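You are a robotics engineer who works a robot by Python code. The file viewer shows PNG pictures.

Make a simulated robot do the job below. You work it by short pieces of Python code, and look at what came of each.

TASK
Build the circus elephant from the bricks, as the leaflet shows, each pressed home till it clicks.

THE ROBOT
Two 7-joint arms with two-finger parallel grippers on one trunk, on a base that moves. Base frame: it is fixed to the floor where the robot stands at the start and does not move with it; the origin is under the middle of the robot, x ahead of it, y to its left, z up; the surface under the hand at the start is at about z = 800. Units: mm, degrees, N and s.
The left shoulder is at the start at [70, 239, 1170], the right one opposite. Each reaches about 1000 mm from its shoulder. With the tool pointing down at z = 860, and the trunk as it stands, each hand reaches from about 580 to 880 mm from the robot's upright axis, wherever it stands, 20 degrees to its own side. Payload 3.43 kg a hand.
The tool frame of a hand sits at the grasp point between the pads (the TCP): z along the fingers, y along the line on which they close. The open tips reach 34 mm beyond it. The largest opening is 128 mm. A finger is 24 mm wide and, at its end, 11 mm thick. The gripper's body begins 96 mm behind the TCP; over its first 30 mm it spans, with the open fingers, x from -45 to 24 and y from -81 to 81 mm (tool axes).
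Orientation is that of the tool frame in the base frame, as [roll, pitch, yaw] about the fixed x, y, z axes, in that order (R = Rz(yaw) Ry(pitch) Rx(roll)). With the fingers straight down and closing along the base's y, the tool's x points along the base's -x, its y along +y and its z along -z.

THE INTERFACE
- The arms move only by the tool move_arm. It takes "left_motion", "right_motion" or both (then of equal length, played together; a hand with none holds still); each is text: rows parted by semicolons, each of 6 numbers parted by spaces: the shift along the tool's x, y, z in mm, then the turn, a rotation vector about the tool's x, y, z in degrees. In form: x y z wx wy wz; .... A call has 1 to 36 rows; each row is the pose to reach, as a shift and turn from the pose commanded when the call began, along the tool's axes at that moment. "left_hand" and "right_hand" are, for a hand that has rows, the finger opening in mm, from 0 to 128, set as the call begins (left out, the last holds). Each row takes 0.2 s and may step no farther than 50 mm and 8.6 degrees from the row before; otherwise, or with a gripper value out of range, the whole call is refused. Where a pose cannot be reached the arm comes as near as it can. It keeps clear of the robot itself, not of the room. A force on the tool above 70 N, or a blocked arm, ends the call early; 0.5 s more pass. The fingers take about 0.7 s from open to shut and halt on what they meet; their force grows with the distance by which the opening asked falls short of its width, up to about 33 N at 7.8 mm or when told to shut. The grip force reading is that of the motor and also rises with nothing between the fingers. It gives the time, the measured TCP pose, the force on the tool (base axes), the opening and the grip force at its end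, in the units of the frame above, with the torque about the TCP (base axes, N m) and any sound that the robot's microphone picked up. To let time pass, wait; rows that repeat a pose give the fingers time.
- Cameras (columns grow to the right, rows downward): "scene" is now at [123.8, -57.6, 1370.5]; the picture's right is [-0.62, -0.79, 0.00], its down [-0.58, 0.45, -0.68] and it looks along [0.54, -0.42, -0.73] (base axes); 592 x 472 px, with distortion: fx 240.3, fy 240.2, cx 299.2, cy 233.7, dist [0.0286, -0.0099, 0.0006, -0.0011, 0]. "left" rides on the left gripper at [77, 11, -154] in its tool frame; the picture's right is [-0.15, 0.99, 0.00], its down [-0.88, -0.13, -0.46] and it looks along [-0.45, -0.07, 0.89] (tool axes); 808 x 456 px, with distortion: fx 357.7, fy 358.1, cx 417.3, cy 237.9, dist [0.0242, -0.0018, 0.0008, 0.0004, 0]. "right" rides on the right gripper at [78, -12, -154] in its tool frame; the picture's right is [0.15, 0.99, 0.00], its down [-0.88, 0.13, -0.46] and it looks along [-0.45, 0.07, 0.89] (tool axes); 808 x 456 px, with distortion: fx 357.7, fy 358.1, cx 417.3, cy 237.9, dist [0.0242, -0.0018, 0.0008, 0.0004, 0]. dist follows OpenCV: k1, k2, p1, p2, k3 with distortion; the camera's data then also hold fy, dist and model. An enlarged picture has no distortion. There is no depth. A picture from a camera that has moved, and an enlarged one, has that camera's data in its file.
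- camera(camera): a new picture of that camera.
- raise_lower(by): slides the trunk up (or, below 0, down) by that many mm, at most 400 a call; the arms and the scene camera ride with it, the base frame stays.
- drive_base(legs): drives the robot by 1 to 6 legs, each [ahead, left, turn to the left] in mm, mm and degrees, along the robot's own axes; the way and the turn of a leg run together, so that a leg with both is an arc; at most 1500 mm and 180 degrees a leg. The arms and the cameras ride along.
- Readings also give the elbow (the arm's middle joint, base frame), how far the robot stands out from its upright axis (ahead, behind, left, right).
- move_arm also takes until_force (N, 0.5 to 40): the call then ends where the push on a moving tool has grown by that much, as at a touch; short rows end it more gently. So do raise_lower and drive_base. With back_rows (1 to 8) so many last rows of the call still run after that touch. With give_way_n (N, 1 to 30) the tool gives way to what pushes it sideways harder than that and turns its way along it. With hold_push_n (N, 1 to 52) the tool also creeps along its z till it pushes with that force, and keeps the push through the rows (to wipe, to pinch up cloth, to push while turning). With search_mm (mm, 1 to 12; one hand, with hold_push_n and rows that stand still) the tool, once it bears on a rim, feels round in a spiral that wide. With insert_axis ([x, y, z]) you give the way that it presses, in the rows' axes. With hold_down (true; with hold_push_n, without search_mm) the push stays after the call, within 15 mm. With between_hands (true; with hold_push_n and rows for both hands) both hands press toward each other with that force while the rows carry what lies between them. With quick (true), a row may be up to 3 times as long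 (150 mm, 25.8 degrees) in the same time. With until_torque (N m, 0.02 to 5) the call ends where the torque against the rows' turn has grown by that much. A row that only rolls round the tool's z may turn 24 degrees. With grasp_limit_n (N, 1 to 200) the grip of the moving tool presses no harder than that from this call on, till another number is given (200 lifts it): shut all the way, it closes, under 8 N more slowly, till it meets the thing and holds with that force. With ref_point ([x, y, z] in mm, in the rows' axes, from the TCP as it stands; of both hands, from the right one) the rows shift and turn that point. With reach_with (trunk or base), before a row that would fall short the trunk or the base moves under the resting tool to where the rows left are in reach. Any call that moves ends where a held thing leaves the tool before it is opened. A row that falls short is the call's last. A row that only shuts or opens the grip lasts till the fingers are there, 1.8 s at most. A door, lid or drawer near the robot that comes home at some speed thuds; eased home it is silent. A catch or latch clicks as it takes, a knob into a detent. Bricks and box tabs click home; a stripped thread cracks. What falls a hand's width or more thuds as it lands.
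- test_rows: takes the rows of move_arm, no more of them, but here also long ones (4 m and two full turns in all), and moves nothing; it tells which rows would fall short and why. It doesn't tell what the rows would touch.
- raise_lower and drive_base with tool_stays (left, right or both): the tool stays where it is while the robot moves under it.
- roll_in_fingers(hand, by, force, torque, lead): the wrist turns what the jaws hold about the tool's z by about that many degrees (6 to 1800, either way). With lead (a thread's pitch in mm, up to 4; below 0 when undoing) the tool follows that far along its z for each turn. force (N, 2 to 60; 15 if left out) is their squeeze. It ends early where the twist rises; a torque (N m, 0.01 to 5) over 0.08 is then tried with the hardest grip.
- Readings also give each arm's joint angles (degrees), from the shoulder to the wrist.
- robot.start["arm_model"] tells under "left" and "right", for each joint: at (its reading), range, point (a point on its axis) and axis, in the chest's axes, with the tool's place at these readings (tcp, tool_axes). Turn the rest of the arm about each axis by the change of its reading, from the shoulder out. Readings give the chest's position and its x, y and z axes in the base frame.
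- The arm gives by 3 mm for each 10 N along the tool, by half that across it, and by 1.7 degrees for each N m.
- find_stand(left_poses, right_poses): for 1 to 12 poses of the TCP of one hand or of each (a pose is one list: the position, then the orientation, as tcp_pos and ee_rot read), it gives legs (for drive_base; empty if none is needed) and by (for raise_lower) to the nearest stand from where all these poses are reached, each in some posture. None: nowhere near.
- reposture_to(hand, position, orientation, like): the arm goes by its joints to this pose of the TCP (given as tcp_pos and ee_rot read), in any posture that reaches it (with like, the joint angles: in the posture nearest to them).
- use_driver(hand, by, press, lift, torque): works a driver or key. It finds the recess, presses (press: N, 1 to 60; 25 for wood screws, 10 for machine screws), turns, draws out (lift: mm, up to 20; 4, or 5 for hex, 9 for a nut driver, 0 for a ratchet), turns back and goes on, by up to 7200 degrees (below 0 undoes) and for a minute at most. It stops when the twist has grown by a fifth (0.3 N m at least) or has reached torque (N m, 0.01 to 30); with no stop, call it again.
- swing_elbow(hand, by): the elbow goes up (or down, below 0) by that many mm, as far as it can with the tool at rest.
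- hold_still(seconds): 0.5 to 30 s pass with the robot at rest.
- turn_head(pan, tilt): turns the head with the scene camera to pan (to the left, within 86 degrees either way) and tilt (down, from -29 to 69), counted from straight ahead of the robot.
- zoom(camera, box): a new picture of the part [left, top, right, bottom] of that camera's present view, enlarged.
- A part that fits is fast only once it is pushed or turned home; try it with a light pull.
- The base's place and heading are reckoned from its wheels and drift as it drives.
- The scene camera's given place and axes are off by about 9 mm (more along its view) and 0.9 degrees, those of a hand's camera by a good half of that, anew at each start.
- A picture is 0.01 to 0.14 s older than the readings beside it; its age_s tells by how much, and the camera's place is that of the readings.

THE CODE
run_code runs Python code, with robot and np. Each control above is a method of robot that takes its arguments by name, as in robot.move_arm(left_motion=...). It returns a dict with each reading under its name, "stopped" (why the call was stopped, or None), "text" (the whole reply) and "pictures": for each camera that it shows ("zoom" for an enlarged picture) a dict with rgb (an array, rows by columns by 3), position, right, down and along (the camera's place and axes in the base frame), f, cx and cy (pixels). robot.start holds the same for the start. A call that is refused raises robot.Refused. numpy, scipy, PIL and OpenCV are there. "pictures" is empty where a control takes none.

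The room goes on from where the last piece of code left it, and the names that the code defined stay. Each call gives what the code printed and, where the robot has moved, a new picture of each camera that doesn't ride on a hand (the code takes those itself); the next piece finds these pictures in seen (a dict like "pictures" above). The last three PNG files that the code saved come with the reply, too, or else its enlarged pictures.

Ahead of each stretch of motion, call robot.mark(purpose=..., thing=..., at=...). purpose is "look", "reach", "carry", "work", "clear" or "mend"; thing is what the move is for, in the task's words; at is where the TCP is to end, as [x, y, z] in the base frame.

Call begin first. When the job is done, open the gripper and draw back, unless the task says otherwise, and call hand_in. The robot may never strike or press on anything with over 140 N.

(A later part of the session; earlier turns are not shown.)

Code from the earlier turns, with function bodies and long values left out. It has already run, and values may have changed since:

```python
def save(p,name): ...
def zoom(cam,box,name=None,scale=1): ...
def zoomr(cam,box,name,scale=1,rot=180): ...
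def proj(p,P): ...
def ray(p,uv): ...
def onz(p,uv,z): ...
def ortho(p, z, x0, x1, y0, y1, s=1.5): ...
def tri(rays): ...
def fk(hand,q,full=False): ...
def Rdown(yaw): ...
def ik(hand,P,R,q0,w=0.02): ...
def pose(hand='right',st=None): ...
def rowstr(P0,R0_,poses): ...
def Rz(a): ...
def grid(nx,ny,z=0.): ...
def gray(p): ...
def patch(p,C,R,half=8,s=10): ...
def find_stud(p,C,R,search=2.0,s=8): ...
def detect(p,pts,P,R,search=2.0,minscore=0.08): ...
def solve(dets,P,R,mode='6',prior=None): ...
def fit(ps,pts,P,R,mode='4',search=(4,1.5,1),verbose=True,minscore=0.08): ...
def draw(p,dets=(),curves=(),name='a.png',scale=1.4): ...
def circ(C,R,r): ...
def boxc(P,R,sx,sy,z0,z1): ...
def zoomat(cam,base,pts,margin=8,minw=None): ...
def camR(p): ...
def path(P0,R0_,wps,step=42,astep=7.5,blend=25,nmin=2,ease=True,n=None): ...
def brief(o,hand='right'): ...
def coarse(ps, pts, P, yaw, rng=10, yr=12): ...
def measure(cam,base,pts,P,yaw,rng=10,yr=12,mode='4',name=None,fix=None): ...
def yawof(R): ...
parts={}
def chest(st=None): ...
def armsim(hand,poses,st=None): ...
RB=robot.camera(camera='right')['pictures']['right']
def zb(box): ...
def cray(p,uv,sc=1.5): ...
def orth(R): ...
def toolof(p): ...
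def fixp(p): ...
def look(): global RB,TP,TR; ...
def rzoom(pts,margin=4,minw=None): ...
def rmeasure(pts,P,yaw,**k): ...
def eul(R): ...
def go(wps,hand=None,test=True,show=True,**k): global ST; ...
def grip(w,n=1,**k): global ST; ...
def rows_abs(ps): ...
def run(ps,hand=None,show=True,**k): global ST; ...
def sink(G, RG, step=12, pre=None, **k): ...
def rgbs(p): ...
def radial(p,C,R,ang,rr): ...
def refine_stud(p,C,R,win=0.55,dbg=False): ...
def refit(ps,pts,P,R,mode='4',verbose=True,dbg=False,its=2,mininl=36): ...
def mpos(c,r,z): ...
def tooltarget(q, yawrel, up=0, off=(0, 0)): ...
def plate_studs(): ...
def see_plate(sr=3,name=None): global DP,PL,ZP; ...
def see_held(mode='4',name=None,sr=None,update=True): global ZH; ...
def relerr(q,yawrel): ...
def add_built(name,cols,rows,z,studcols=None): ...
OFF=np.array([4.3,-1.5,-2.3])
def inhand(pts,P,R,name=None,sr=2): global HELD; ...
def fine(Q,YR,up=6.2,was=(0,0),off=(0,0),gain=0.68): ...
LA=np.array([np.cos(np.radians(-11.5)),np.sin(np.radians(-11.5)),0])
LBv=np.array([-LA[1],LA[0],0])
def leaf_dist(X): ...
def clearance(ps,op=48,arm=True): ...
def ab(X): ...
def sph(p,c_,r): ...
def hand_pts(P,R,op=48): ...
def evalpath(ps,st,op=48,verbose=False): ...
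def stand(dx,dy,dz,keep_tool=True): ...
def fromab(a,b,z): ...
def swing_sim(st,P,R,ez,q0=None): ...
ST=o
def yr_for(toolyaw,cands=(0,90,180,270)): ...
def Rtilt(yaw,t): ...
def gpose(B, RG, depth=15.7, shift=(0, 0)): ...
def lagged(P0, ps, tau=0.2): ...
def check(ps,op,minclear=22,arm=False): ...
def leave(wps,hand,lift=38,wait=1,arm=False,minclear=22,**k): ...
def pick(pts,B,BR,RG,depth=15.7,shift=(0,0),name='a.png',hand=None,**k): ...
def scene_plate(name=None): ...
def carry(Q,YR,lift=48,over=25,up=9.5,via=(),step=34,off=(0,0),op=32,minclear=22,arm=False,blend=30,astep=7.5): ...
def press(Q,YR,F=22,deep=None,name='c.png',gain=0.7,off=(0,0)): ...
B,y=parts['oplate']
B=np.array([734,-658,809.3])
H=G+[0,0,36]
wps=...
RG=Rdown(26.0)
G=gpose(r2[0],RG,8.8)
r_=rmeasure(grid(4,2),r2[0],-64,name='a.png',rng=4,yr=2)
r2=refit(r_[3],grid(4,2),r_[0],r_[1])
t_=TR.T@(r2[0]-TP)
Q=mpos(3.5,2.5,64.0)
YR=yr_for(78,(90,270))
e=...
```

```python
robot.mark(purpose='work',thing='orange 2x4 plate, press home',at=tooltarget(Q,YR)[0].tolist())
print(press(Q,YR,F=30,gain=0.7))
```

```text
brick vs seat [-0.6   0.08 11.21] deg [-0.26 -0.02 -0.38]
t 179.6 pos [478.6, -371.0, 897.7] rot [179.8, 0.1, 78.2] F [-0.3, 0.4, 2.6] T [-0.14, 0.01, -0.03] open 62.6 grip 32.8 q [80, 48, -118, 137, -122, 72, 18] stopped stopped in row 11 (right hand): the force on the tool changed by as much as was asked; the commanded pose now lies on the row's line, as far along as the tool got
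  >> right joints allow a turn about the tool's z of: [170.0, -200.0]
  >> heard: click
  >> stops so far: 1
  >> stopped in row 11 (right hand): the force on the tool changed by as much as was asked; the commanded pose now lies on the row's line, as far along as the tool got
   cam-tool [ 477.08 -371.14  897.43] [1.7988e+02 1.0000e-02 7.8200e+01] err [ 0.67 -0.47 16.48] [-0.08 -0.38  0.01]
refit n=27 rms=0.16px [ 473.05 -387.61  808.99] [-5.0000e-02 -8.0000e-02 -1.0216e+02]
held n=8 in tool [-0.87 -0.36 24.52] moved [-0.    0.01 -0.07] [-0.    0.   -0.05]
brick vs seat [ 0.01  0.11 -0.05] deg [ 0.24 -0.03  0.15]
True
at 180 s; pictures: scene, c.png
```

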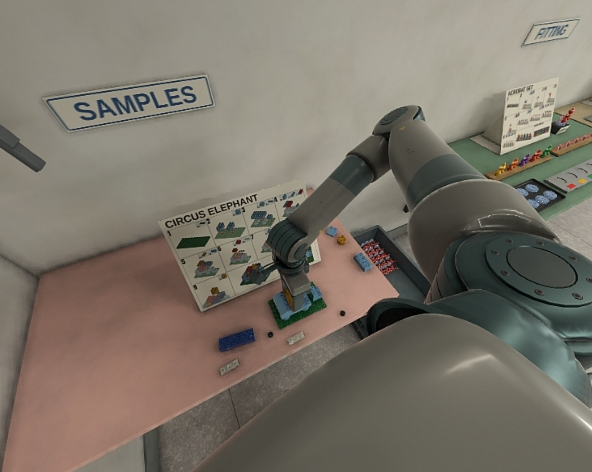

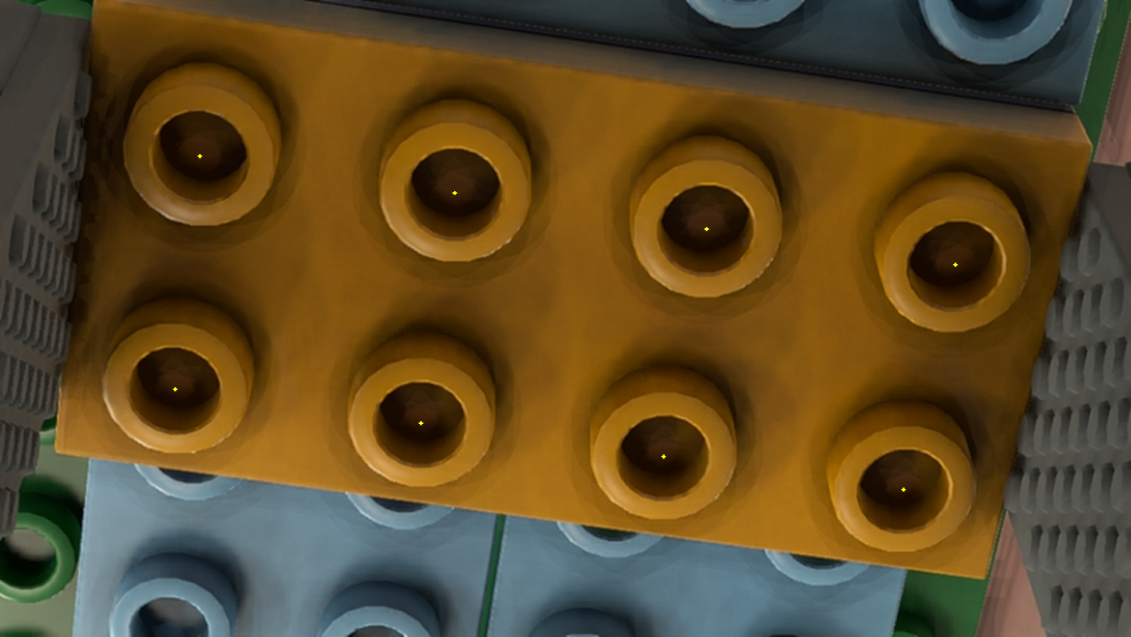

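```python
add_built('oplate',[3,4],range(1,5),64.0)
B=np.array([454.5,-661.5,822.3]); y=-11.4; RG=Rdown(y); G=gpose(B,RG,16); H=G+[0,0,34]
robot.mark(purpose='reach',thing='blue 2x4 brick (head)',at=G.tolist())
leave([(np.array([462,-520,925.]),Rdown(35)),(H+[0,0,22],Rdown(y+4)),(H,RG)],hand=76,lift=30,wait=2,step=36)
r_=rmeasure(grid(4,2),B,y,name='a.png',rng=7,yr=3); print('in tool',np.round(TR.T@(r_[0]-TP),2))
save(RB,'b.png')
```

```text
rows 20 leaflet clearance 90
t 184.4 pos [455.4, -662.5, 872.5] rot [-179.6, 0.3, -11.5] F [-0.6, -0.2, 0.2] T [0.0, -0.04, 0.0] open 75.7 grip 0.0 q [74, 88, -113, 120, -112, 57, 51] stopped None
  >> right joints allow a turn about the tool's z of: [120.0, -220.0]
  >> stops so far: 1
   cam-tool [ 456.63 -659.24  872.5 ] [-179.58    0.2   -11.5 ] err [ 2.13  2.26 -1.8 ] [ 0.45  0.11 -0.1 ]
fit n=8 rms=0.06px rad=2.97 [ 454.8  -659.63  821.39] [  0.     0.   -11.36]
in tool [-1.54  1.13 51.11]
at 184 s; pictures: scene, a.png, b.png
```

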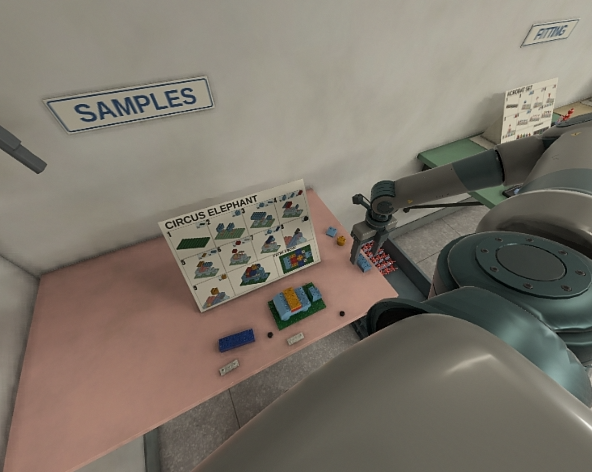

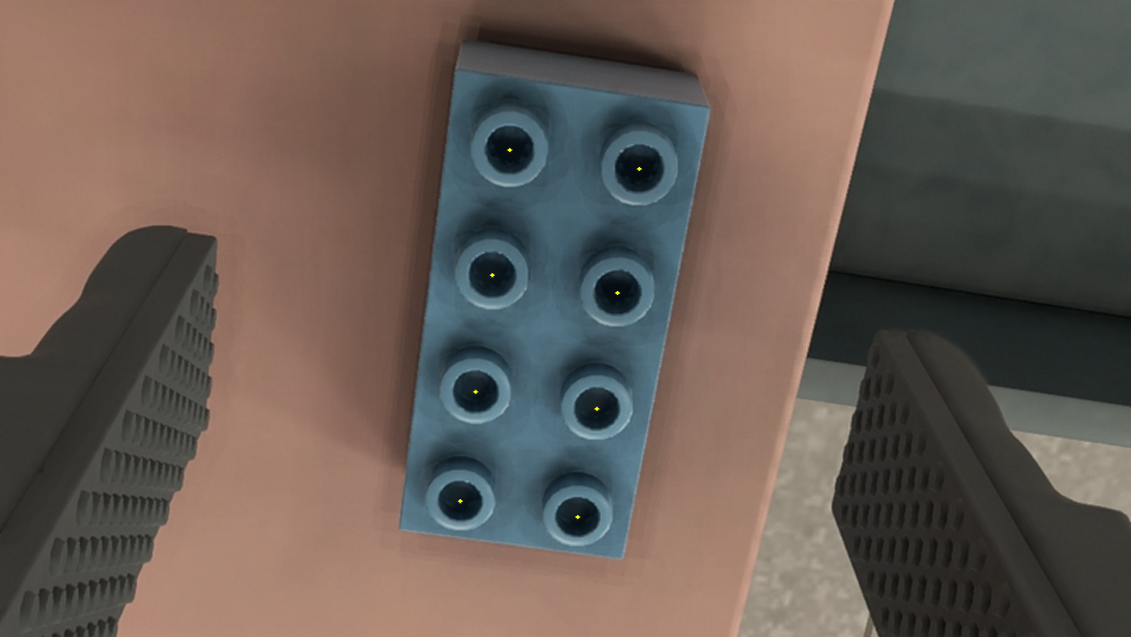

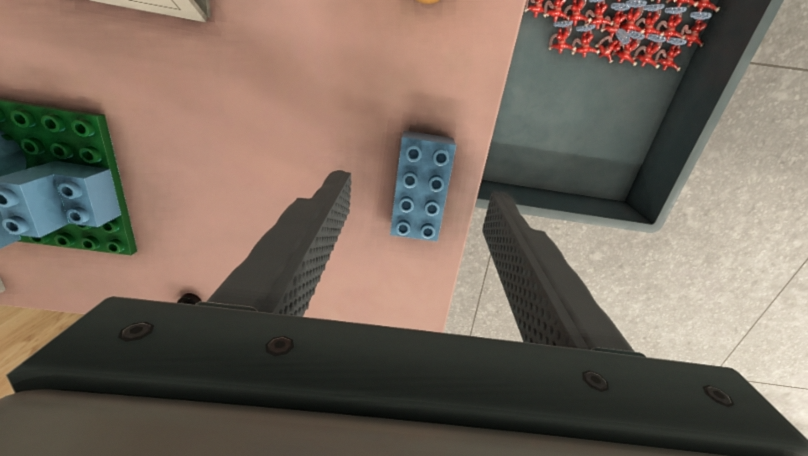

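```python
pick(grid(4,2),r_[0],r_[1],Rdown(-11.36),depth=15.5,hand=46)
Q=mpos(6.5,2.5,57.6); YR=yr_for(78,(0,180))
robot.mark(purpose='carry',thing='blue 2x4 brick (head)',at=tooltarget(Q,YR)[0].tolist())
e,w=carry(Q,YR,lift=50,over=24,up=11,op=32,step=36,off=(6,0),via=[(np.array([455,-490,918.]),Rdown(62))])
e,w=fine(Q,YR,was=(6,0),off=(0.6,0),up=6.6,gain=0.85)
```

```text
t 185.7 pos [454.1, -663.4, 839.0] rot [179.8, 0.2, -11.5] F [0.6, -1.1, 0.1] T [-0.03, 0.03, 0.01] open 45.9 grip 0.0 q [70, 85, -114, 117, -116, 53, 53] stopped None
  >> right joints allow a turn about the tool's z of: [120.0, -220.0]
  >> stops so far: 1
   cam-tool [ 455.16 -661.01  838.57] [ 1.7988e+02  1.1000e-01 -1.1520e+01] err [ 0.35 -1.38 -1.31] [-0.1   0.13 -0.16]
t 186.6 pos [456.0, -662.3, 839.3] rot [179.8, 0.1, -11.5] F [0.1, -0.9, 0.3] T [-0.02, -0.04, 0.01] open 30.2 grip 33.1 q [70, 85, -114, 117, -116, 53, 53] stopped None
  >> right joints allow a turn about the tool's z of: [120.0, -220.0]
  >> stops so far: 1
held n=8 [-0.16 -0.33 17.23] [-1.7989e+02  4.0000e-02 -2.1000e-01]
rows 17 leaflet clearance 103
t 190.5 pos [463.5, -428.0, 896.5] rot [179.9, 0.2, 78.0] F [-0.2, -0.5, -0.3] T [0.0, -0.02, -0.03] open 30.2 grip 33.1 q [79, 58, -118, 139, -125, 71, 10] stopped None
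  >> right joints allow a turn about the tool's z of: [170.0, -190.0]
  >> stops so far: 1
   cam-tool [ 461.66 -426.02  896.66] [179.59   0.21  78.  ] err [-3.8  -1.46  1.79] [-0.17 -0.32  0.37]
refit n=24 rms=0.21px [ 473.92 -386.98  809.4 ] [ 3.0000e-02 -2.2000e-01 -1.0179e+02]
held n=8 in tool [-0.23 -0.36 17.38] moved [-0.07 -0.03  0.15] [ 0.   -0.    0.07]
brick vs seat [ 9.28 -4.22 12.12] deg [ 0.27  0.04 -0.07]
brick vs seat [ 9.28 -4.22 12.12] deg [ 0.27  0.04 -0.07]
t 191.5 pos [466.9, -419.6, 891.0] rot [179.9, 0.2, 78.0] F [-0.3, -0.4, 0.5] T [0.02, 0.03, -0.04] open 30.2 grip 33.3 q [79, 56, -119, 138, -125, 70, 12] stopped None
  >> right joints allow a turn about the tool's z of: [170.0, -190.0]
  >> stops so far: 1
   cam-tool [ 465.69 -417.68  890.31] [1.7978e+02 1.3000e-01 7.7910e+01] err [-1.2   1.08 -0.8 ] [ 0.11  0.   -0.13]
refit n=20 rms=0.17px [ 472.61 -386.02  808.71] [  -0.17   -0.21 -101.88]
held n=8 in tool [-0.23 -0.36 17.38] moved [ 0.  0. -0.] [ 0.   -0.    0.01]
brick vs seat [ 0.9  -0.73  6.51] deg [ 0.28  0.11 -0.09]
at 192 s; pictures: scene, a.png, b.png
```

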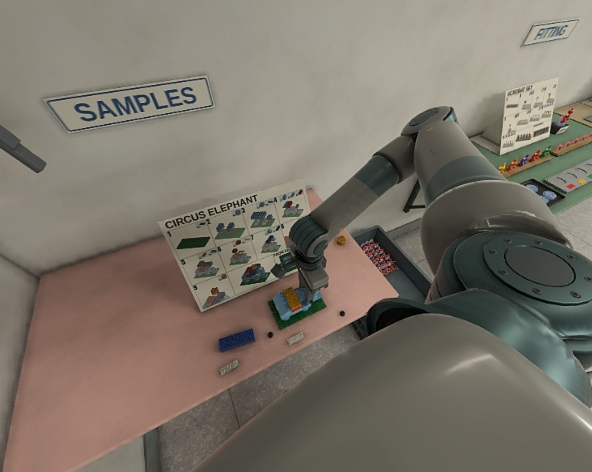

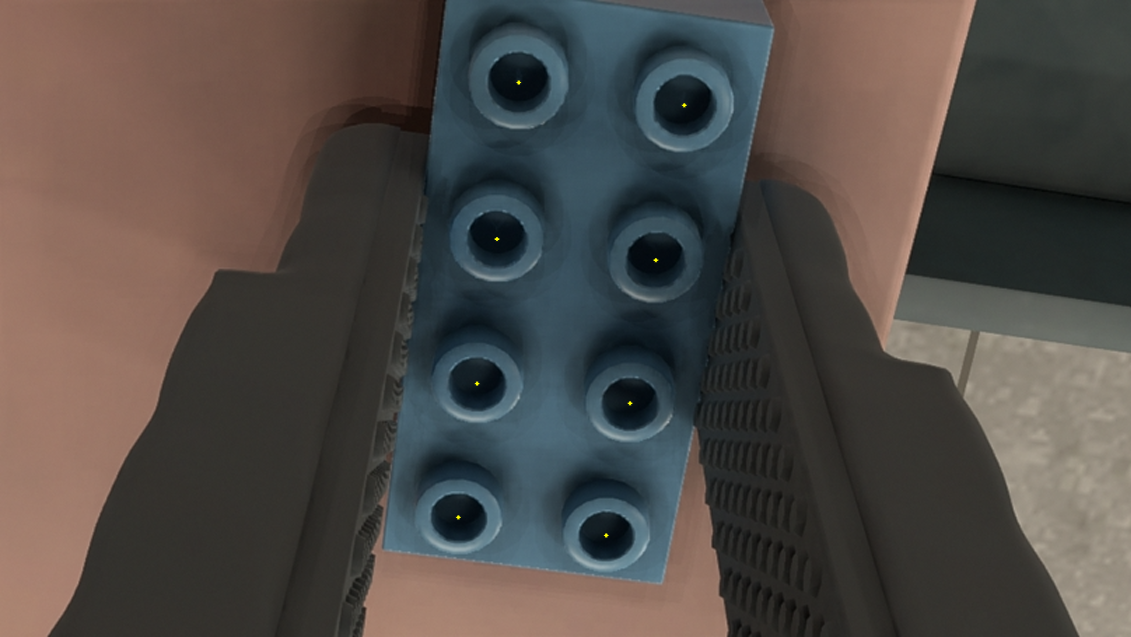

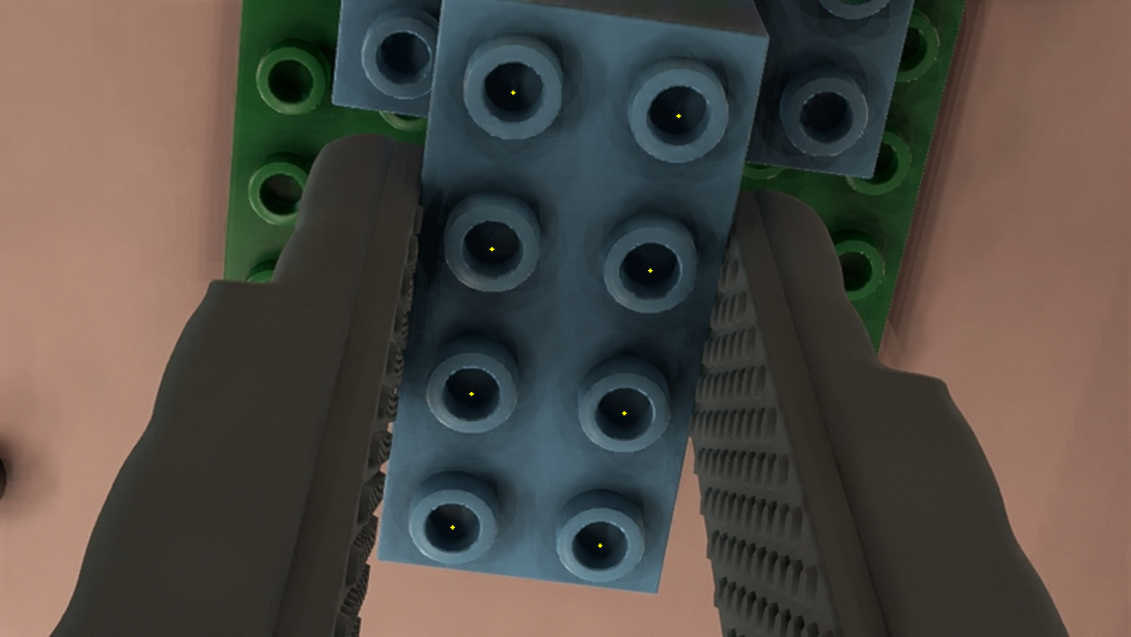

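```python
robot.mark(purpose='work',thing='blue 2x4 brick (head), press home',at=tooltarget(Q,YR)[0].tolist())
print(press(Q,YR,F=28,gain=0.8))
see_held(mode='6',update=False)
```

```text
brick vs seat [ 0.9  -0.73  6.51] deg [ 0.28  0.11 -0.09]
t 193.9 pos [469.8, -418.1, 885.3] rot [179.8, 0.6, 77.9] F [0.2, 0.2, 2.7] T [-0.09, 0.03, -0.04] open 30.2 grip 32.8 q [78, 56, -119, 137, -125, 71, 11] stopped stopped in row 9 (right hand): the force on the tool changed by as much as was asked; the commanded pose now lies on the row's line, as far along as the tool got
  >> right joints allow a turn about the tool's z of: [170.0, -190.0]
  >> heard: click
  >> stops so far: 1
  >> stopped in row 9 (right hand): the force on the tool changed by as much as was asked; the commanded pose now lies on the row's line, as far along as the tool got
   cam-tool [ 468.32 -416.05  883.76] [179.86   0.54  78.11] err [ 1.93  1.1  16.46] [-0.35 -0.04  0.14]
refit n=21 rms=0.20px [ 474.18 -385.21  808.83] [  -0.15   -0.17 -101.71]
held n=8 in tool [-0.59 -0.35 17.75] moved [-0.36  0.    0.38] [ 0.   -0.    0.08]
brick vs seat [ 0.32  0.06 -0.51] deg [ 0.17 -0.33 -0.13]
True
held n=8 in tool [-0.48 -0.38 17.48] moved [ 0.11 -0.02 -0.28] [ 0.08  0.21 -0.  ]
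at 194 s; pictures: scene, c.png
```

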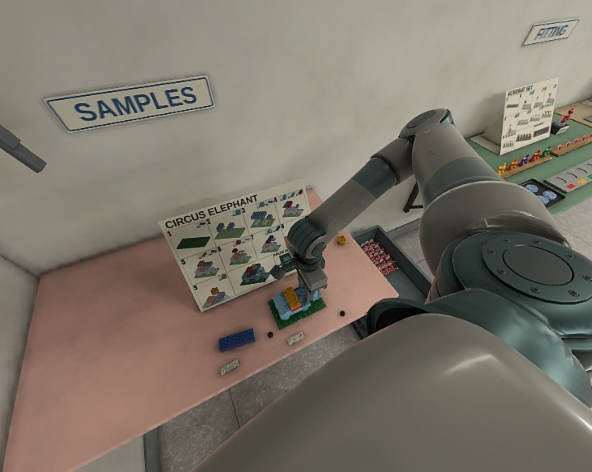

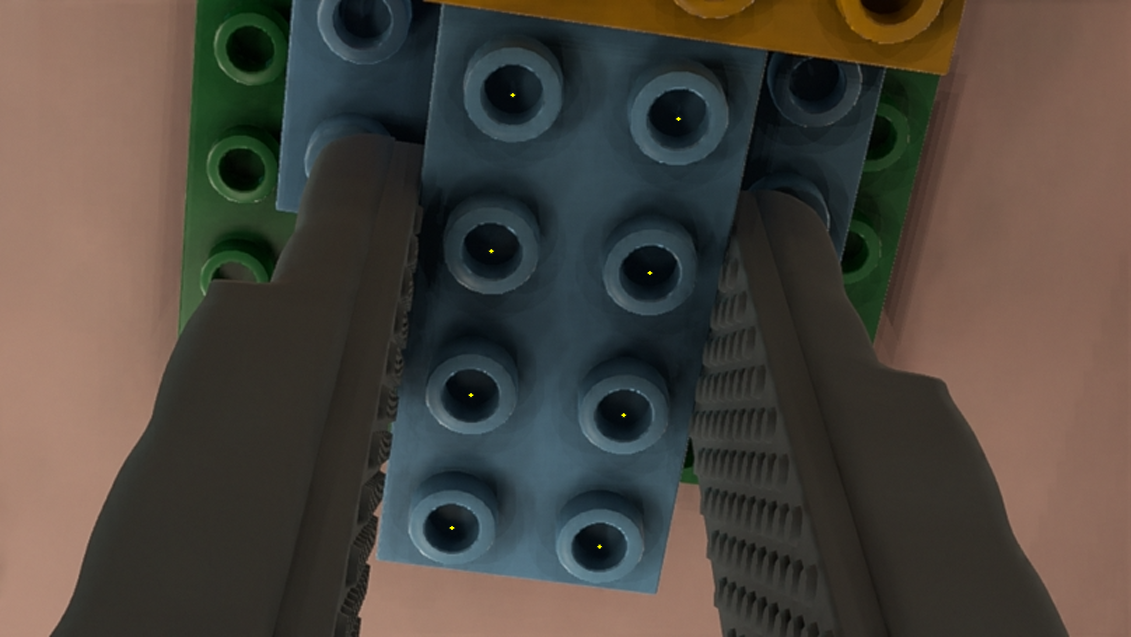

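```python
add_built('head',range(5,9),[2,3],57.6)
B,y=parts['red22']; B=np.array([B[0],B[1]+2,822.3]); RG=Rdown(y+90); G=gpose(B,RG,15); H=G+[0,0,31]+LA*6
wps=[(fromab(-90,-50,920),TR),(fromab(0,-185,915),Rdown(77)),(fromab(252,-185,900),RG),(fromab(252,-60,884),RG)]
ps=[(TP+[0,0,0.5],TR.copy())]*2+[(TP+[0,0,h],TR) for h in (4,15,29,38)]+path(TP+[0,0,38],TR,wps,step=42,blend=50)
res,a=evalpath(ps,ST,46,verbose=True)
st2=dict(ST); st2['right_joint angles']=a[-1][0].tolist()
ps2=path(*ps[-1],[(fromab(250,150,880),RG),(H,RG)],step=30)+[(G,RG)]
res,a=evalpath(ps2,st2,46,verbose=True)
```

```text
[[  96   96   98  103  110  115  112  106  100   95   97  108  129  141
   124  101   80   75   72   80   74   68   61   52]
 [ 208  208  210  215  222  227  223  218  212  207  201  194  192  193
   184  166  153  148  151  155  135  104   85   77]
 [ 419  419  419  419  419  419  415  409  403  395  381  360  337  311
   274  233  193  152  111   71   51   50   50   50]
 [   0    0    0    0    0    0    0    0    0    0    0    0    0    0
     0    0    0    0    0    0    0    0    0    0]
 [1254 1254 1256 1262 1270 1276 1282 1292 1299 1305 1308 1310 1311 1312
  1311 1310 1306 1300 1289 1275 1267 1269 1269 1269]] [  82.   47. -113.   57.  -78.   63.  -69.]
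[[  45   44   44   43   43   43   43   41   37   35   46]
 [  69   60   55   55   55   55   54   52   46   43   16]
 [  51   51   51   51   52   52   52   55   62   66   72]
 [   0    0    0    0    0    0    0    0    0    0    0]
 [1270 1271 1271 1271 1271 1270 1268 1267 1265 1264 1246]] [  80.   29. -115.   63.  -84.   59.  -43.]
at 194 s; pictures: none, as the robot has not moved
```

```python
robot.mark(purpose='reach',thing='red 2x2 brick',at=G.tolist())
ps=ps[:-2]+path(*ps[-3],[(fromab(252,-60,884),RG),(fromab(250,150,880),RG),(H,RG)],step=32)
check(ps,46,30,arm=True); run(ps,hand=46); print(ST['right_elbow'])
r_=rmeasure(grid(2,2),B,y,name='a.png',rng=7,yr=3); print('in tool',np.round(TR.T@(r_[0]-TP),2))
save(RB,'b.png'); zoom('scene',[170,90,370,250],'c.png',1.6)
G=gpose(r_[0],RG,15)
res,a=evalpath([(TP,TR),(G,RG)],ST,op=46,verbose=True)
for up in (30,50,70):
    st,E=swing_sim(ST,TP,TR,ST['right_elbow'][2]+up); res,a=evalpath([(G,RG)],st,op=46); print(up,np.round(st['right_joint angles']),np.round(res))
```

```text
rows 33 leaflet clearance 35 forearm 43 wall 50
t 201.8 pos [824.3, -432.4, 871.3] rot [-179.8, 0.0, 76.7] F [0.0, 0.4, -0.4] T [-0.01, 0.0, 0.0] open 46.5 grip 0.0 q [84, 30, -117, 66, -82, 60, -42] stopped None
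  >> right joints allow a turn about the tool's z of: [220.0, -130.0]
  >> stops so far: 1
   cam-tool [ 823.3  -430.59  870.5 ] [-1.7972e+02 -4.0000e-02  7.6830e+01] err [-2.22 -2.01 -1.8 ] [ 0.1   0.27 -0.42]
[556.5, -578.7, 1272.1]
fit n=4 rms=0.17px rad=2.95 [ 818.02 -426.6   821.87] [  0.     0.   -12.76]
in tool [ 2.65 -5.81 48.66]
[[  35   44]
 [  42   16]
 [  66   73]
 [   0    0]
 [1269 1251]] [  81.   29. -117.   64.  -83.   58.  -42.]
30 [  90.   26. -132.   66.  -70.   53.  -45.] [[  44.   21.   73.    0. 1283.]]
50 [  93.   23. -141.   66.  -60.   48.  -48.] [[  44.   23.   73.    0. 1302.]]
70 [  95.   21. -147.   66.  -54.   45.  -50.] [[  44.   24.   73.    0. 1312.]]
at 202 s; pictures: scene, a.png, b.png, c.png
```

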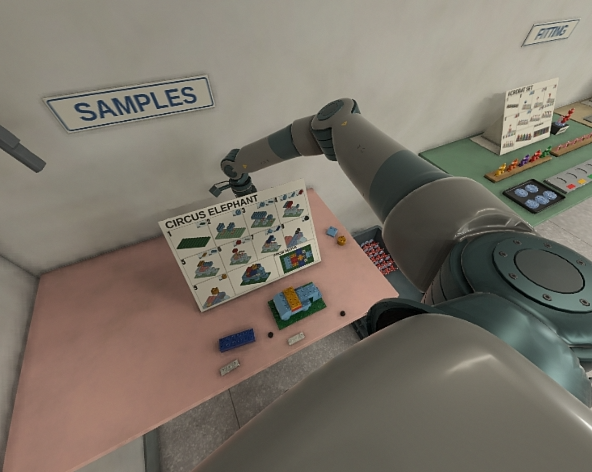

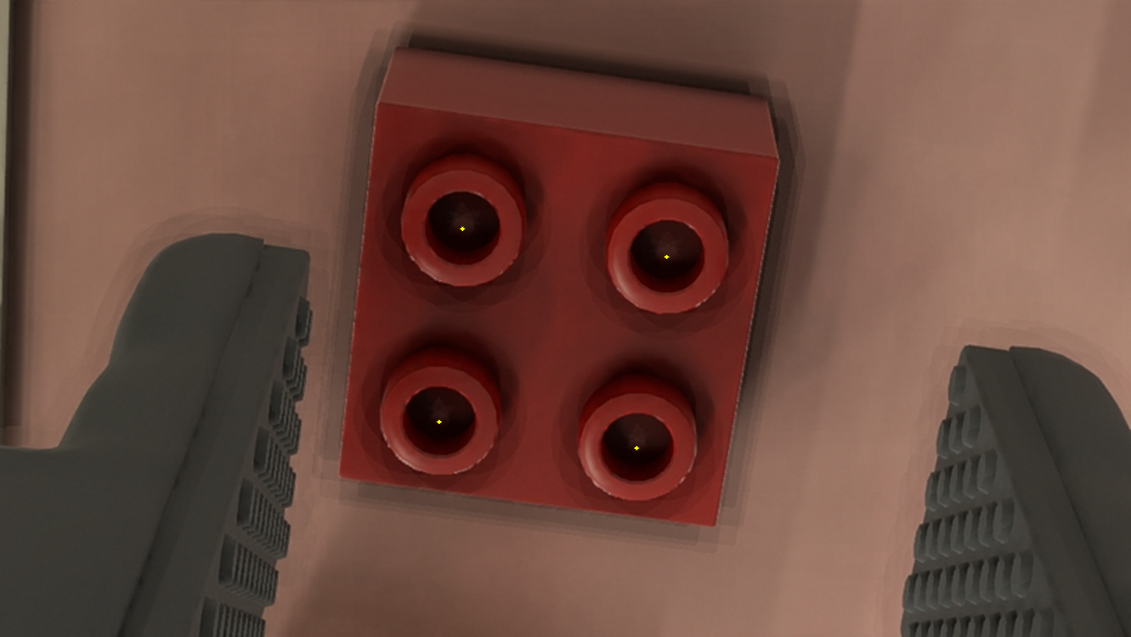

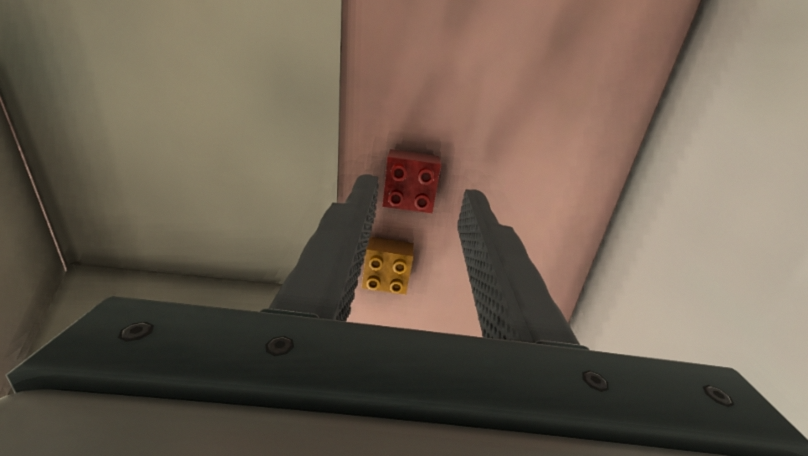

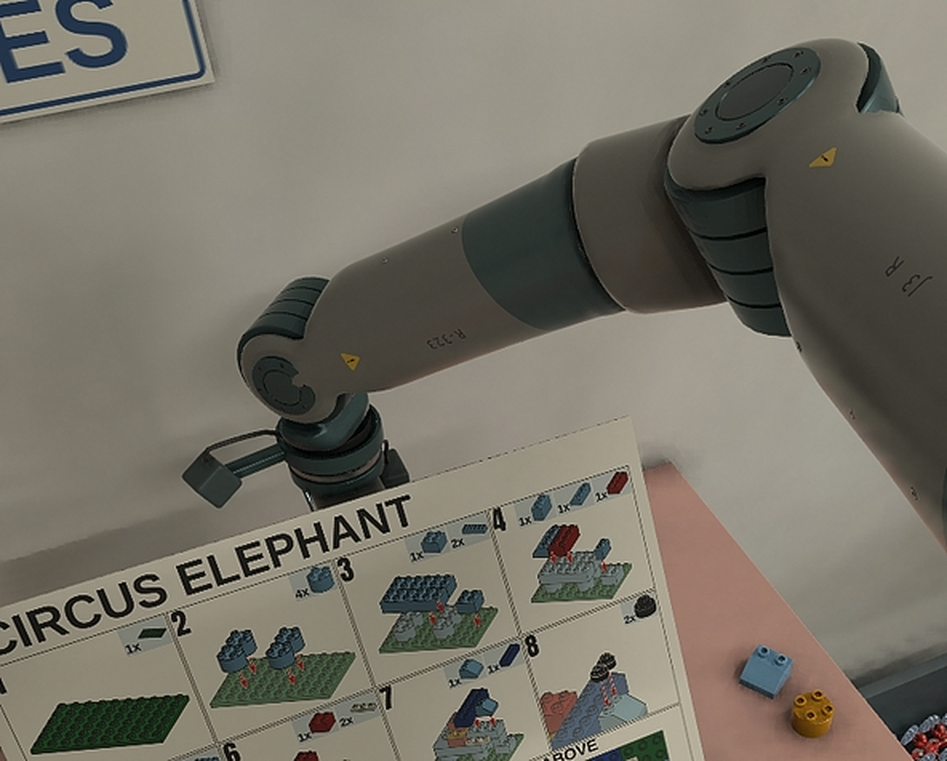

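```python
pick(grid(2,2),r_[0],r_[1],Rdown(77.24),depth=15)
Q=mpos(3.5,2.5,83.2); YR=yr_for(78)
Pt_,Rt_=tooltarget(Q,YR,up=10)
robot.mark(purpose='carry',thing='red 2x2 brick',at=tooltarget(Q,YR)[0].tolist())
ps=[(TP+[0,0,6],TR),(TP+[0,0,20]+LA*2,TR),(TP+[0,0,34]+LA*7,TR),(TP+[0,0,44]+LA*13-LBv*6,TR)]
ps+=path(*ps[-1],[(fromab(250,120,890),TR),(fromab(250,-185,898),TR),(fromab(0,-185,925),TR),(fromab(-105,10,948),Rt_),(Pt_+[0,0,20],Rt_),(Pt_,Rt_)],step=40,blend=50)
res,a=evalpath(ps,ST,32,verbose=True); check(ps,32,20,arm=True)
```

```text
t 203.5 pos [821.0, -427.9, 841.2] rot [-179.6, -0.1, 77.3] F [-0.3, -0.9, -0.4] T [-0.02, -0.02, 0.01] open 46.5 grip 0.1 q [81, 29, -117, 64, -83, 59, -42] stopped None
  >> right joints allow a turn about the tool's z of: [220.0, -130.0]
  >> stops so far: 1
   cam-tool [ 819.45 -425.95  840.69] [-1.7978e+02 -6.0000e-02  7.7270e+01] err [ 1.43  0.64 -0.18] [0.1  0.21 0.03]
t 204.4 pos [821.2, -427.9, 841.2] rot [-179.6, -0.1, 77.3] F [0.3, 0.6, 0.4] T [0.03, 0.03, -0.02] open 30.5 grip 32.7 q [81, 29, -117, 64, -83, 59, -42] stopped None
  >> right joints allow a turn about the tool's z of: [220.0, -130.0]
  >> stops so far: 1
held n=4 [-0.84 -0.41 18.23] [179.96   0.23  90.05]
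[[  43   38   35   35   36   38   37   38   38   41   67   68   78   76
    74   76   88  112  133  147  123  106  101  110  122  127  128  129
   127  120]
 [  21   33   46   56   59   62   63   63   66   76   95  121  148  155
   149  151  160  175  191  196  192  194  202  215  226  231  232  233
   230  224]
 [  71   69   64   58   55   52   52   52   52   52   52   52   58   90
   130  169  208  247  286  316  336  355  374  392  404  410  413  415
   417  417]
 [   0    0    0    0    0    0    0    0    0    0    0    0    0    0
     0    0    0    0    0    0    0    0    0    0    0    0    0    0
     0    0]
 [1253 1262 1270 1275 1277 1279 1281 1281 1281 1280 1277 1274 1272 1284
  1297 1304 1309 1311 1311 1311 1311 1311 1310 1308 1304 1298 1289 1279
  1268 1259]] [  80.   49. -114.  138. -118.   75.   16.]
rows 30 leaflet clearance 35 forearm 21 wall 52
at 204 s; pictures: scene, a.png
```

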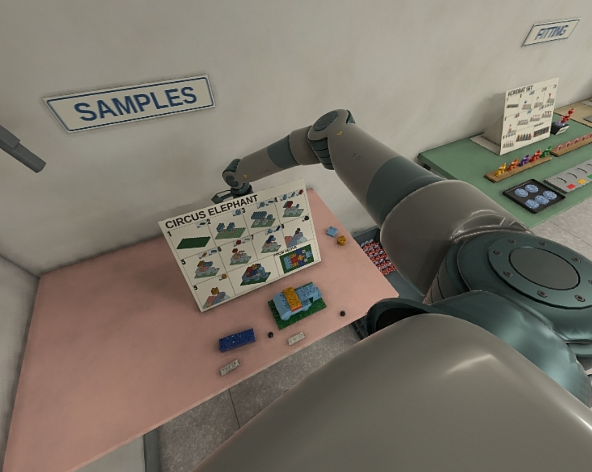

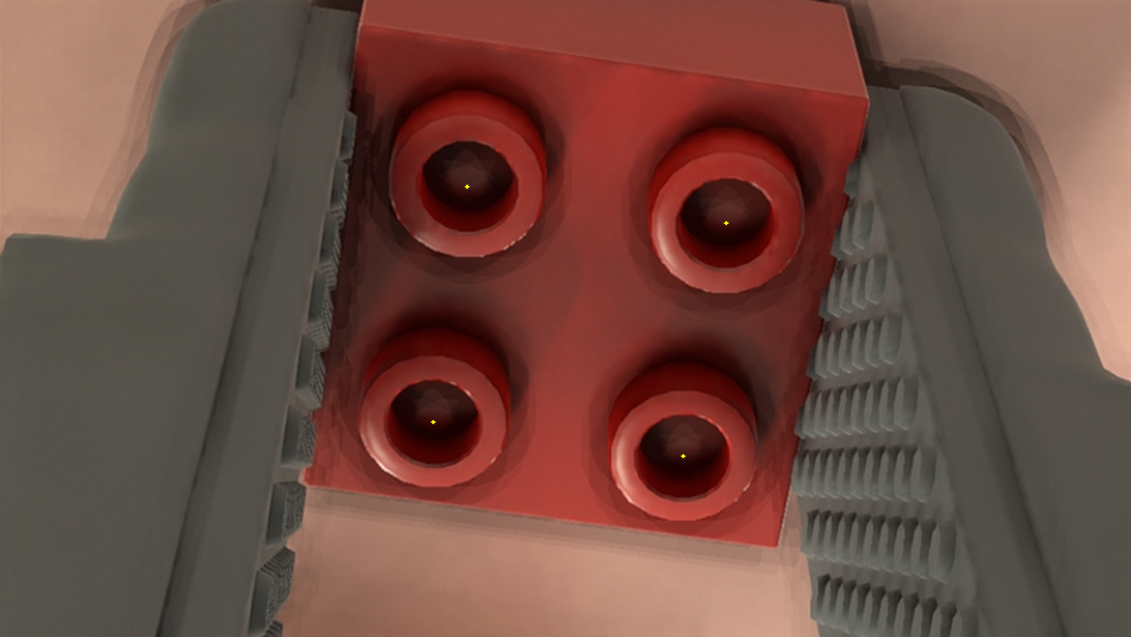

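```python
run(ps)
see_plate(sr=4); see_held(name='b.png'); e,w=relerr(Q,YR)
if np.hypot(*e[:2])>1.8: e,w=fine(Q,YR,gain=0.85)
if np.hypot(*e[:2])<1.8:
    robot.mark(purpose='work',thing='red 2x2 brick, press home',at=tooltarget(Q,YR)[0].tolist())
    print(press(Q,YR,F=22,gain=0.75))
```

```text
t 211.1 pos [478.4, -372.6, 921.0] rot [-179.6, -0.1, 78.4] F [-0.5, 0.1, -1.1] T [-0.02, -0.02, 0.0] open 30.5 grip 32.9 q [81, 49, -116, 138, -119, 74, 16] stopped None
  >> right joints allow a turn about the tool's z of: [170.0, -200.0]
  >> stops so far: 1
   cam-tool [ 476.76 -373.28  918.41] [-1.7954e+02  6.0000e-02  7.8380e+01] err [-1.65 -4.73 -1.79] [0.09 0.07 0.04]
refit n=22 rms=0.16px [ 472.88 -386.88  807.71] [  -0.16   -0.21 -101.78]
held n=4 in tool [-0.86 -0.41 18.24] moved [-0.03  0.    0.01] [-0.   -0.   -0.02]
brick vs seat [3.12 0.22 9.32] deg [-0.07  0.12  0.13]
brick vs seat [3.12 0.22 9.32] deg [-0.07  0.12  0.13]
t 212.7 pos [479.4, -369.7, 916.5] rot [-179.6, 0.0, 78.4] F [-1.1, 1.2, 0.3] T [0.01, -0.02, 0.02] open 30.5 grip 33.2 q [82, 48, -117, 138, -119, 73, 17] stopped None
  >> right joints allow a turn about the tool's z of: [170.0, -200.0]
  >> stops so far: 1
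   cam-tool [ 477.34 -366.79  916.91] [-1.7958e+02 -2.0000e-02  7.8330e+01] err [0.24 3.84 1.63] [ 0.14 -0.03  0.02]
refit n=22 rms=0.18px [ 473.78 -384.22  809.76] [-9.0000e-02 -7.0000e-02 -1.0186e+02]
held n=4 in tool [-0.85 -0.41 18.21] moved [ 0.01  0.   -0.03] [ 0. -0. -0.]
brick vs seat [-0.83 -0.76  5.77] deg [-0.1   0.05  0.17]
brick vs seat [-0.83 -0.76  5.77] deg [-0.1   0.05  0.17]
t 214.9 pos [480.2, -371.4, 912.3] rot [179.8, 0.2, 78.4] F [1.2, 1.0, 1.9] T [0.02, -0.07, 0.01] open 30.5 grip 32.9 q [81, 48, -117, 138, -120, 74, 18] stopped stopped in row 8 (right hand): the force on the tool changed by as much as was asked; the commanded pose now lies on the row's line, as far along as the tool got
  >> right joints allow a turn about the tool's z of: [170.0, -200.0]
  >> heard: click
  >> stops so far: 1
  >> stopped in row 8 (right hand): the force on the tool changed by as much as was asked; the commanded pose now lies on the row's line, as far along as the tool got
   cam-tool [ 477.6  -368.98  910.24] [1.7985e+02 1.6000e-01 7.8440e+01] err [-0.13 -1.46 13.1 ] [-0.24 -0.45  0.23]
refit n=21 rms=0.15px [ 473.64 -385.71  808.87] [-3.000e-02 -1.700e-01 -1.018e+02]
held n=4 in tool [-0.85 -0.38 18.16] moved [ 0.    0.02 -0.05] [-0.    0.   -0.03]
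brick vs seat [-0.04  0.09  0.06] deg [ 0.4  -0.03  0.25]
True
at 215 s; pictures: scene, b.png, c.png
```

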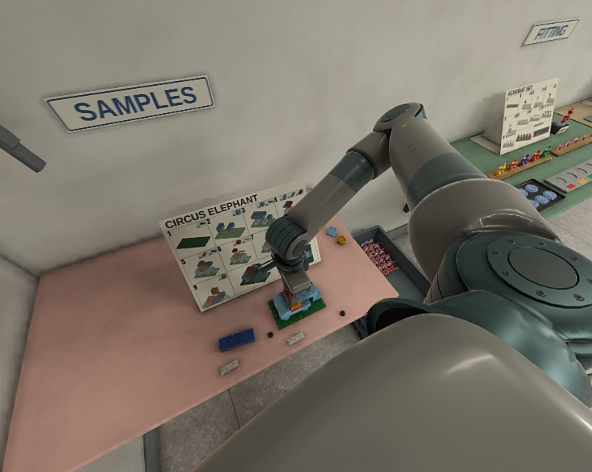

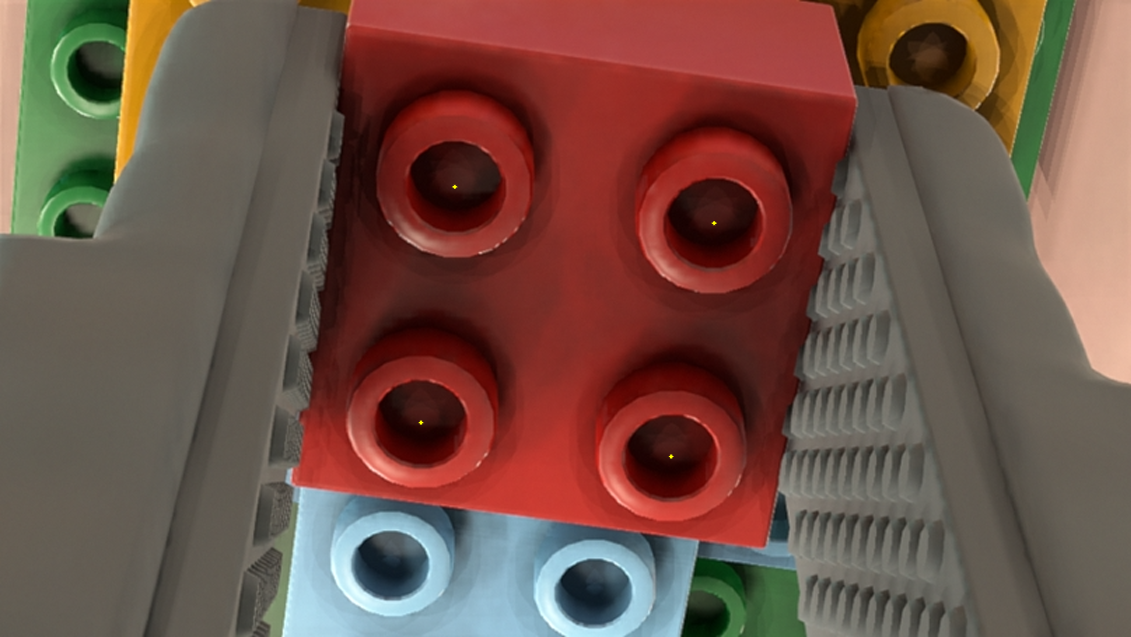

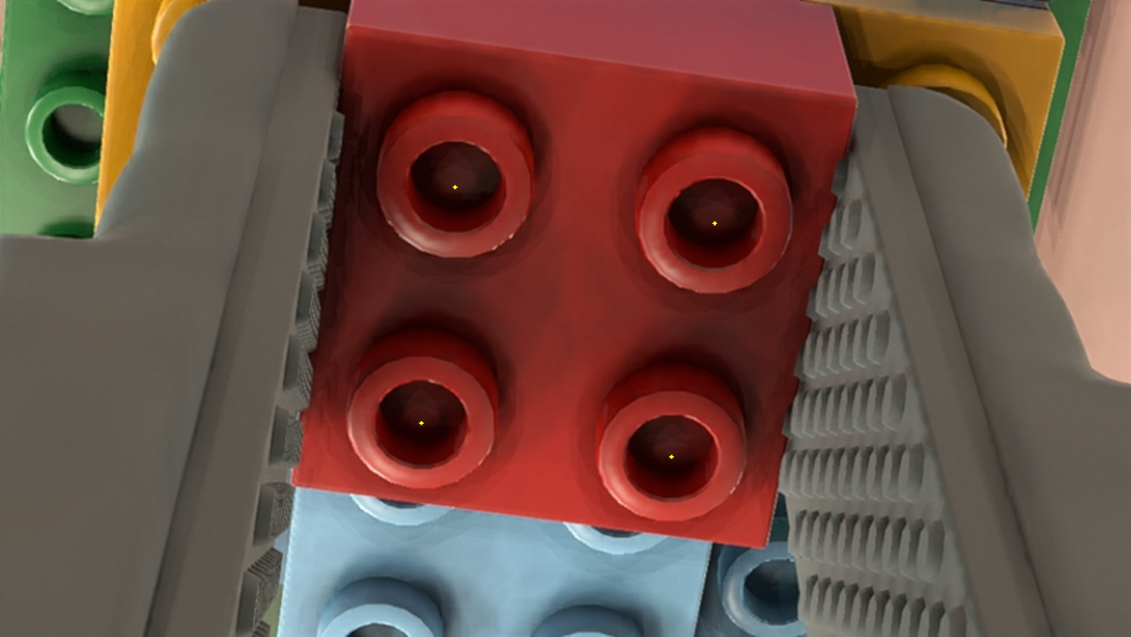

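```python
add_built('red22',[3,4],[2,3],83.2)
robot.mark(purpose='clear',thing='red 2x2 brick',at=(TP+[0,0,42]).tolist())
run([(TP+[0,0,h],TR) for h in (0.5,0.5,4,15,30,42)],hand=60)
B=parts['white2'][0]+OFF+[0.5,1,0]; B[2]=809.5; y=parts['white2'][1]
RG=Rdown(y+270); G=gpose(B,RG,9.3,shift=(-16,0)); H=G+[0,0,30]
robot.mark(purpose='reach',thing='white 1x3 plate (near tusk)',at=G.tolist())
o=robot.drive_base(legs=[[-80,16,0]]); ST=o; brief(o); print(o['left_elbow'],o['robot x, y, heading']); look()
wps=[(H+[0,0,45],Rdown(y+255)),(H,RG)]
ps=path(TP,TR,wps,step=30); check(ps,60); run(ps)
r_=rmeasure(grid(3,1),B,y,name='a.png',rng=7,yr=3); r2=refit(r_[3],grid(3,1),r_[0],r_[1]); print('in tool',np.round(TR.T@(r2[0]-TP),2))
save(RB,'b.png')
```

```text
t 216.8 pos [479.6, -370.4, 952.2] rot [179.8, 0.1, 78.4] F [-1.6, 0.0, 0.9] T [0.01, -0.05, -0.02] open 60.5 grip 0.1 q [85, 50, -114, 141, -115, 76, 17] stopped None
  >> right joints allow a turn about the tool's z of: [160.0, -200.0]
  >> stops so far: 1
   cam-tool [ 478.01 -368.38  951.55] [1.7991e+02 1.0000e-01 7.8400e+01] err [ 0.41  0.61 -0.7 ] [ 0.07  0.05 -0.05]
t 218.9 pos [399.2, -354.7, 952.6] rot [179.9, 0.2, 78.5] F [-0.4, 0.3, 0.1] T [-0.01, -0.02, 0.0] open 60.5 grip 0.0 q [85, 50, -114, 141, -115, 76, 17] stopped None
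  >> stops so far: 1
[482.3, 266.0, 1436.0] [26.1, -131.2, -0.1]
rows 14 leaflet clearance 193
t 222.1 pos [383.2, -321.3, 865.1] rot [-179.8, -0.3, 167.9] F [0.1, 0.3, 0.5] T [-0.01, -0.01, -0.02] open 60.5 grip 0.1 q [79, 40, -124, 135, -127, 69, -62] stopped None
  >> right joints allow a turn about the tool's z of: [270.0, -120.0]
  >> stops so far: 1
   cam-tool [ 382.8  -321.33  863.96] [-1.7984e+02 -1.6000e-01  1.6785e+02] err [ 1.34 -1.95 -0.24] [-0.12  0.19 -0.06]
fit n=3 rms=0.06px rad=2.95 [ 395.45 -324.86  809.11] [   0.      0.   -102.06]
refit n=3 rms=0.05px [ 395.49 -324.84  808.95] [   0.      0.   -102.08]
in tool [-13.29  -0.61  54.98]
at 222 s; pictures: scene, a.png, b.png
```

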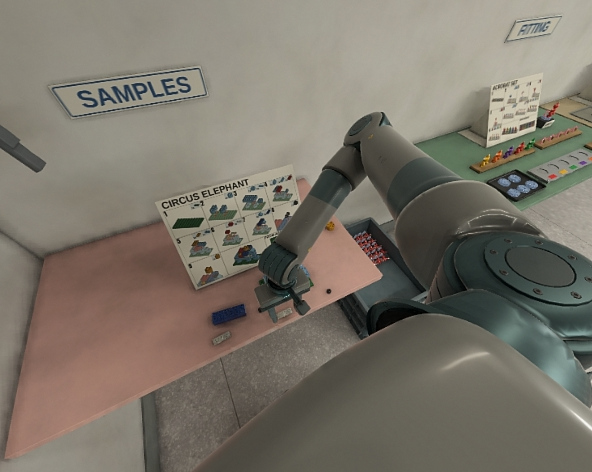

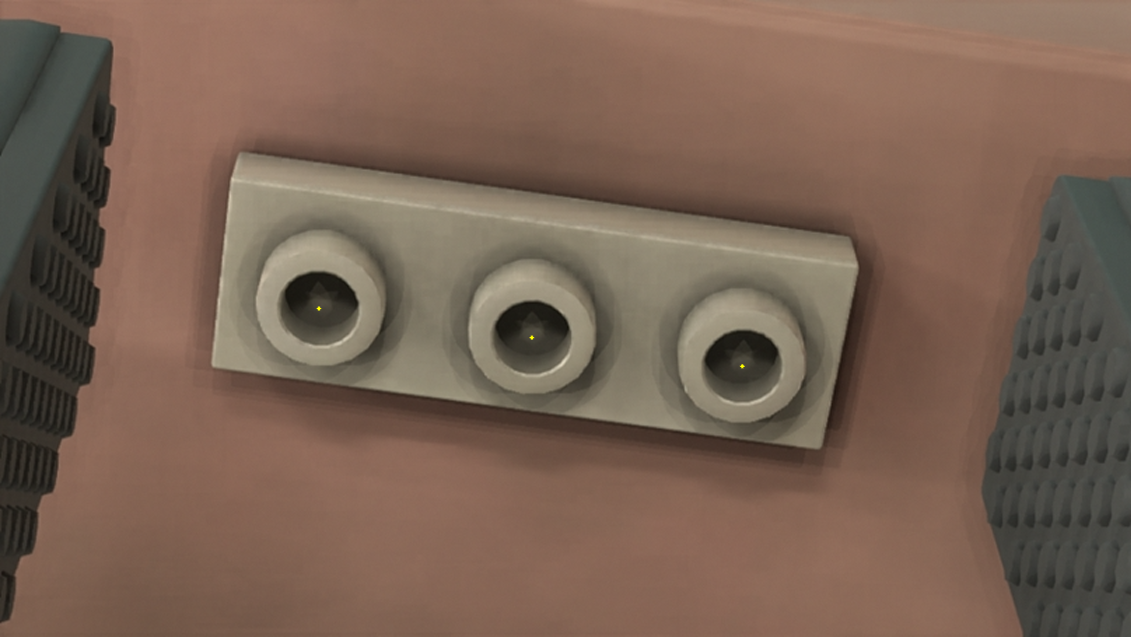

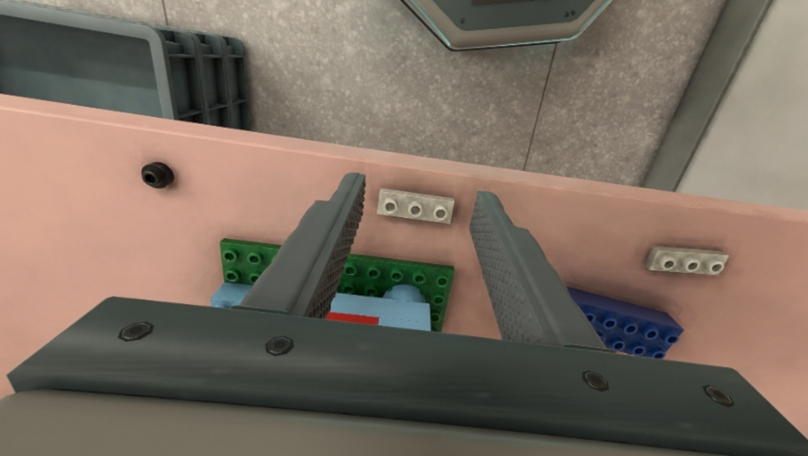

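```python
RG=Rdown(167.92); G=gpose(r2[0],RG,9.3,shift=(-15.5,-0.35))
sink(G,RG,step=9,pre=2)
r_=rmeasure(grid(3,1),r2[0],y,name='a.png',rng=4,yr=2); r2=refit(r_[3],grid(3,1),r_[0],r_[1]); t_=TR.T@(r2[0]-TP); print('in tool',np.round(t_,2),'tips over table',round(t_[2]+10.9-34,2),'overlap',round(t_[0]+7.9+11.75,2), eul(TR.T@r2[1]))
```

```text
t 223.9 pos [379.3, -321.1, 834.4] rot [179.7, 0.0, 167.9] F [-0.7, -0.3, -0.2] T [-0.01, 0.02, -0.04] open 60.5 grip 0.0 q [75, 39, -125, 132, -131, 68, -63] stopped None
  >> right joints allow a turn about the tool's z of: [280.0, -120.0]
  >> stops so far: 1
   cam-tool [ 379.16 -320.81  833.67] [ 1.7958e+02 -7.0000e-02  1.6796e+02] err [-1.25  0.45  0.03] [ 0.43 -0.01  0.04]
fit n=3 rms=0.03px rad=2.95 [ 395.42 -324.33  808.6 ] [   0.      0.   -102.07]
refit n=3 rms=0.00px [ 395.38 -324.31  808.62] [   0.      0.   -102.07]
in tool [-16.62  -0.22  25.04] tips over table 1.94 overlap 3.03 [-179.93    0.42  -89.98]
at 224 s; pictures: scene, a.png
```

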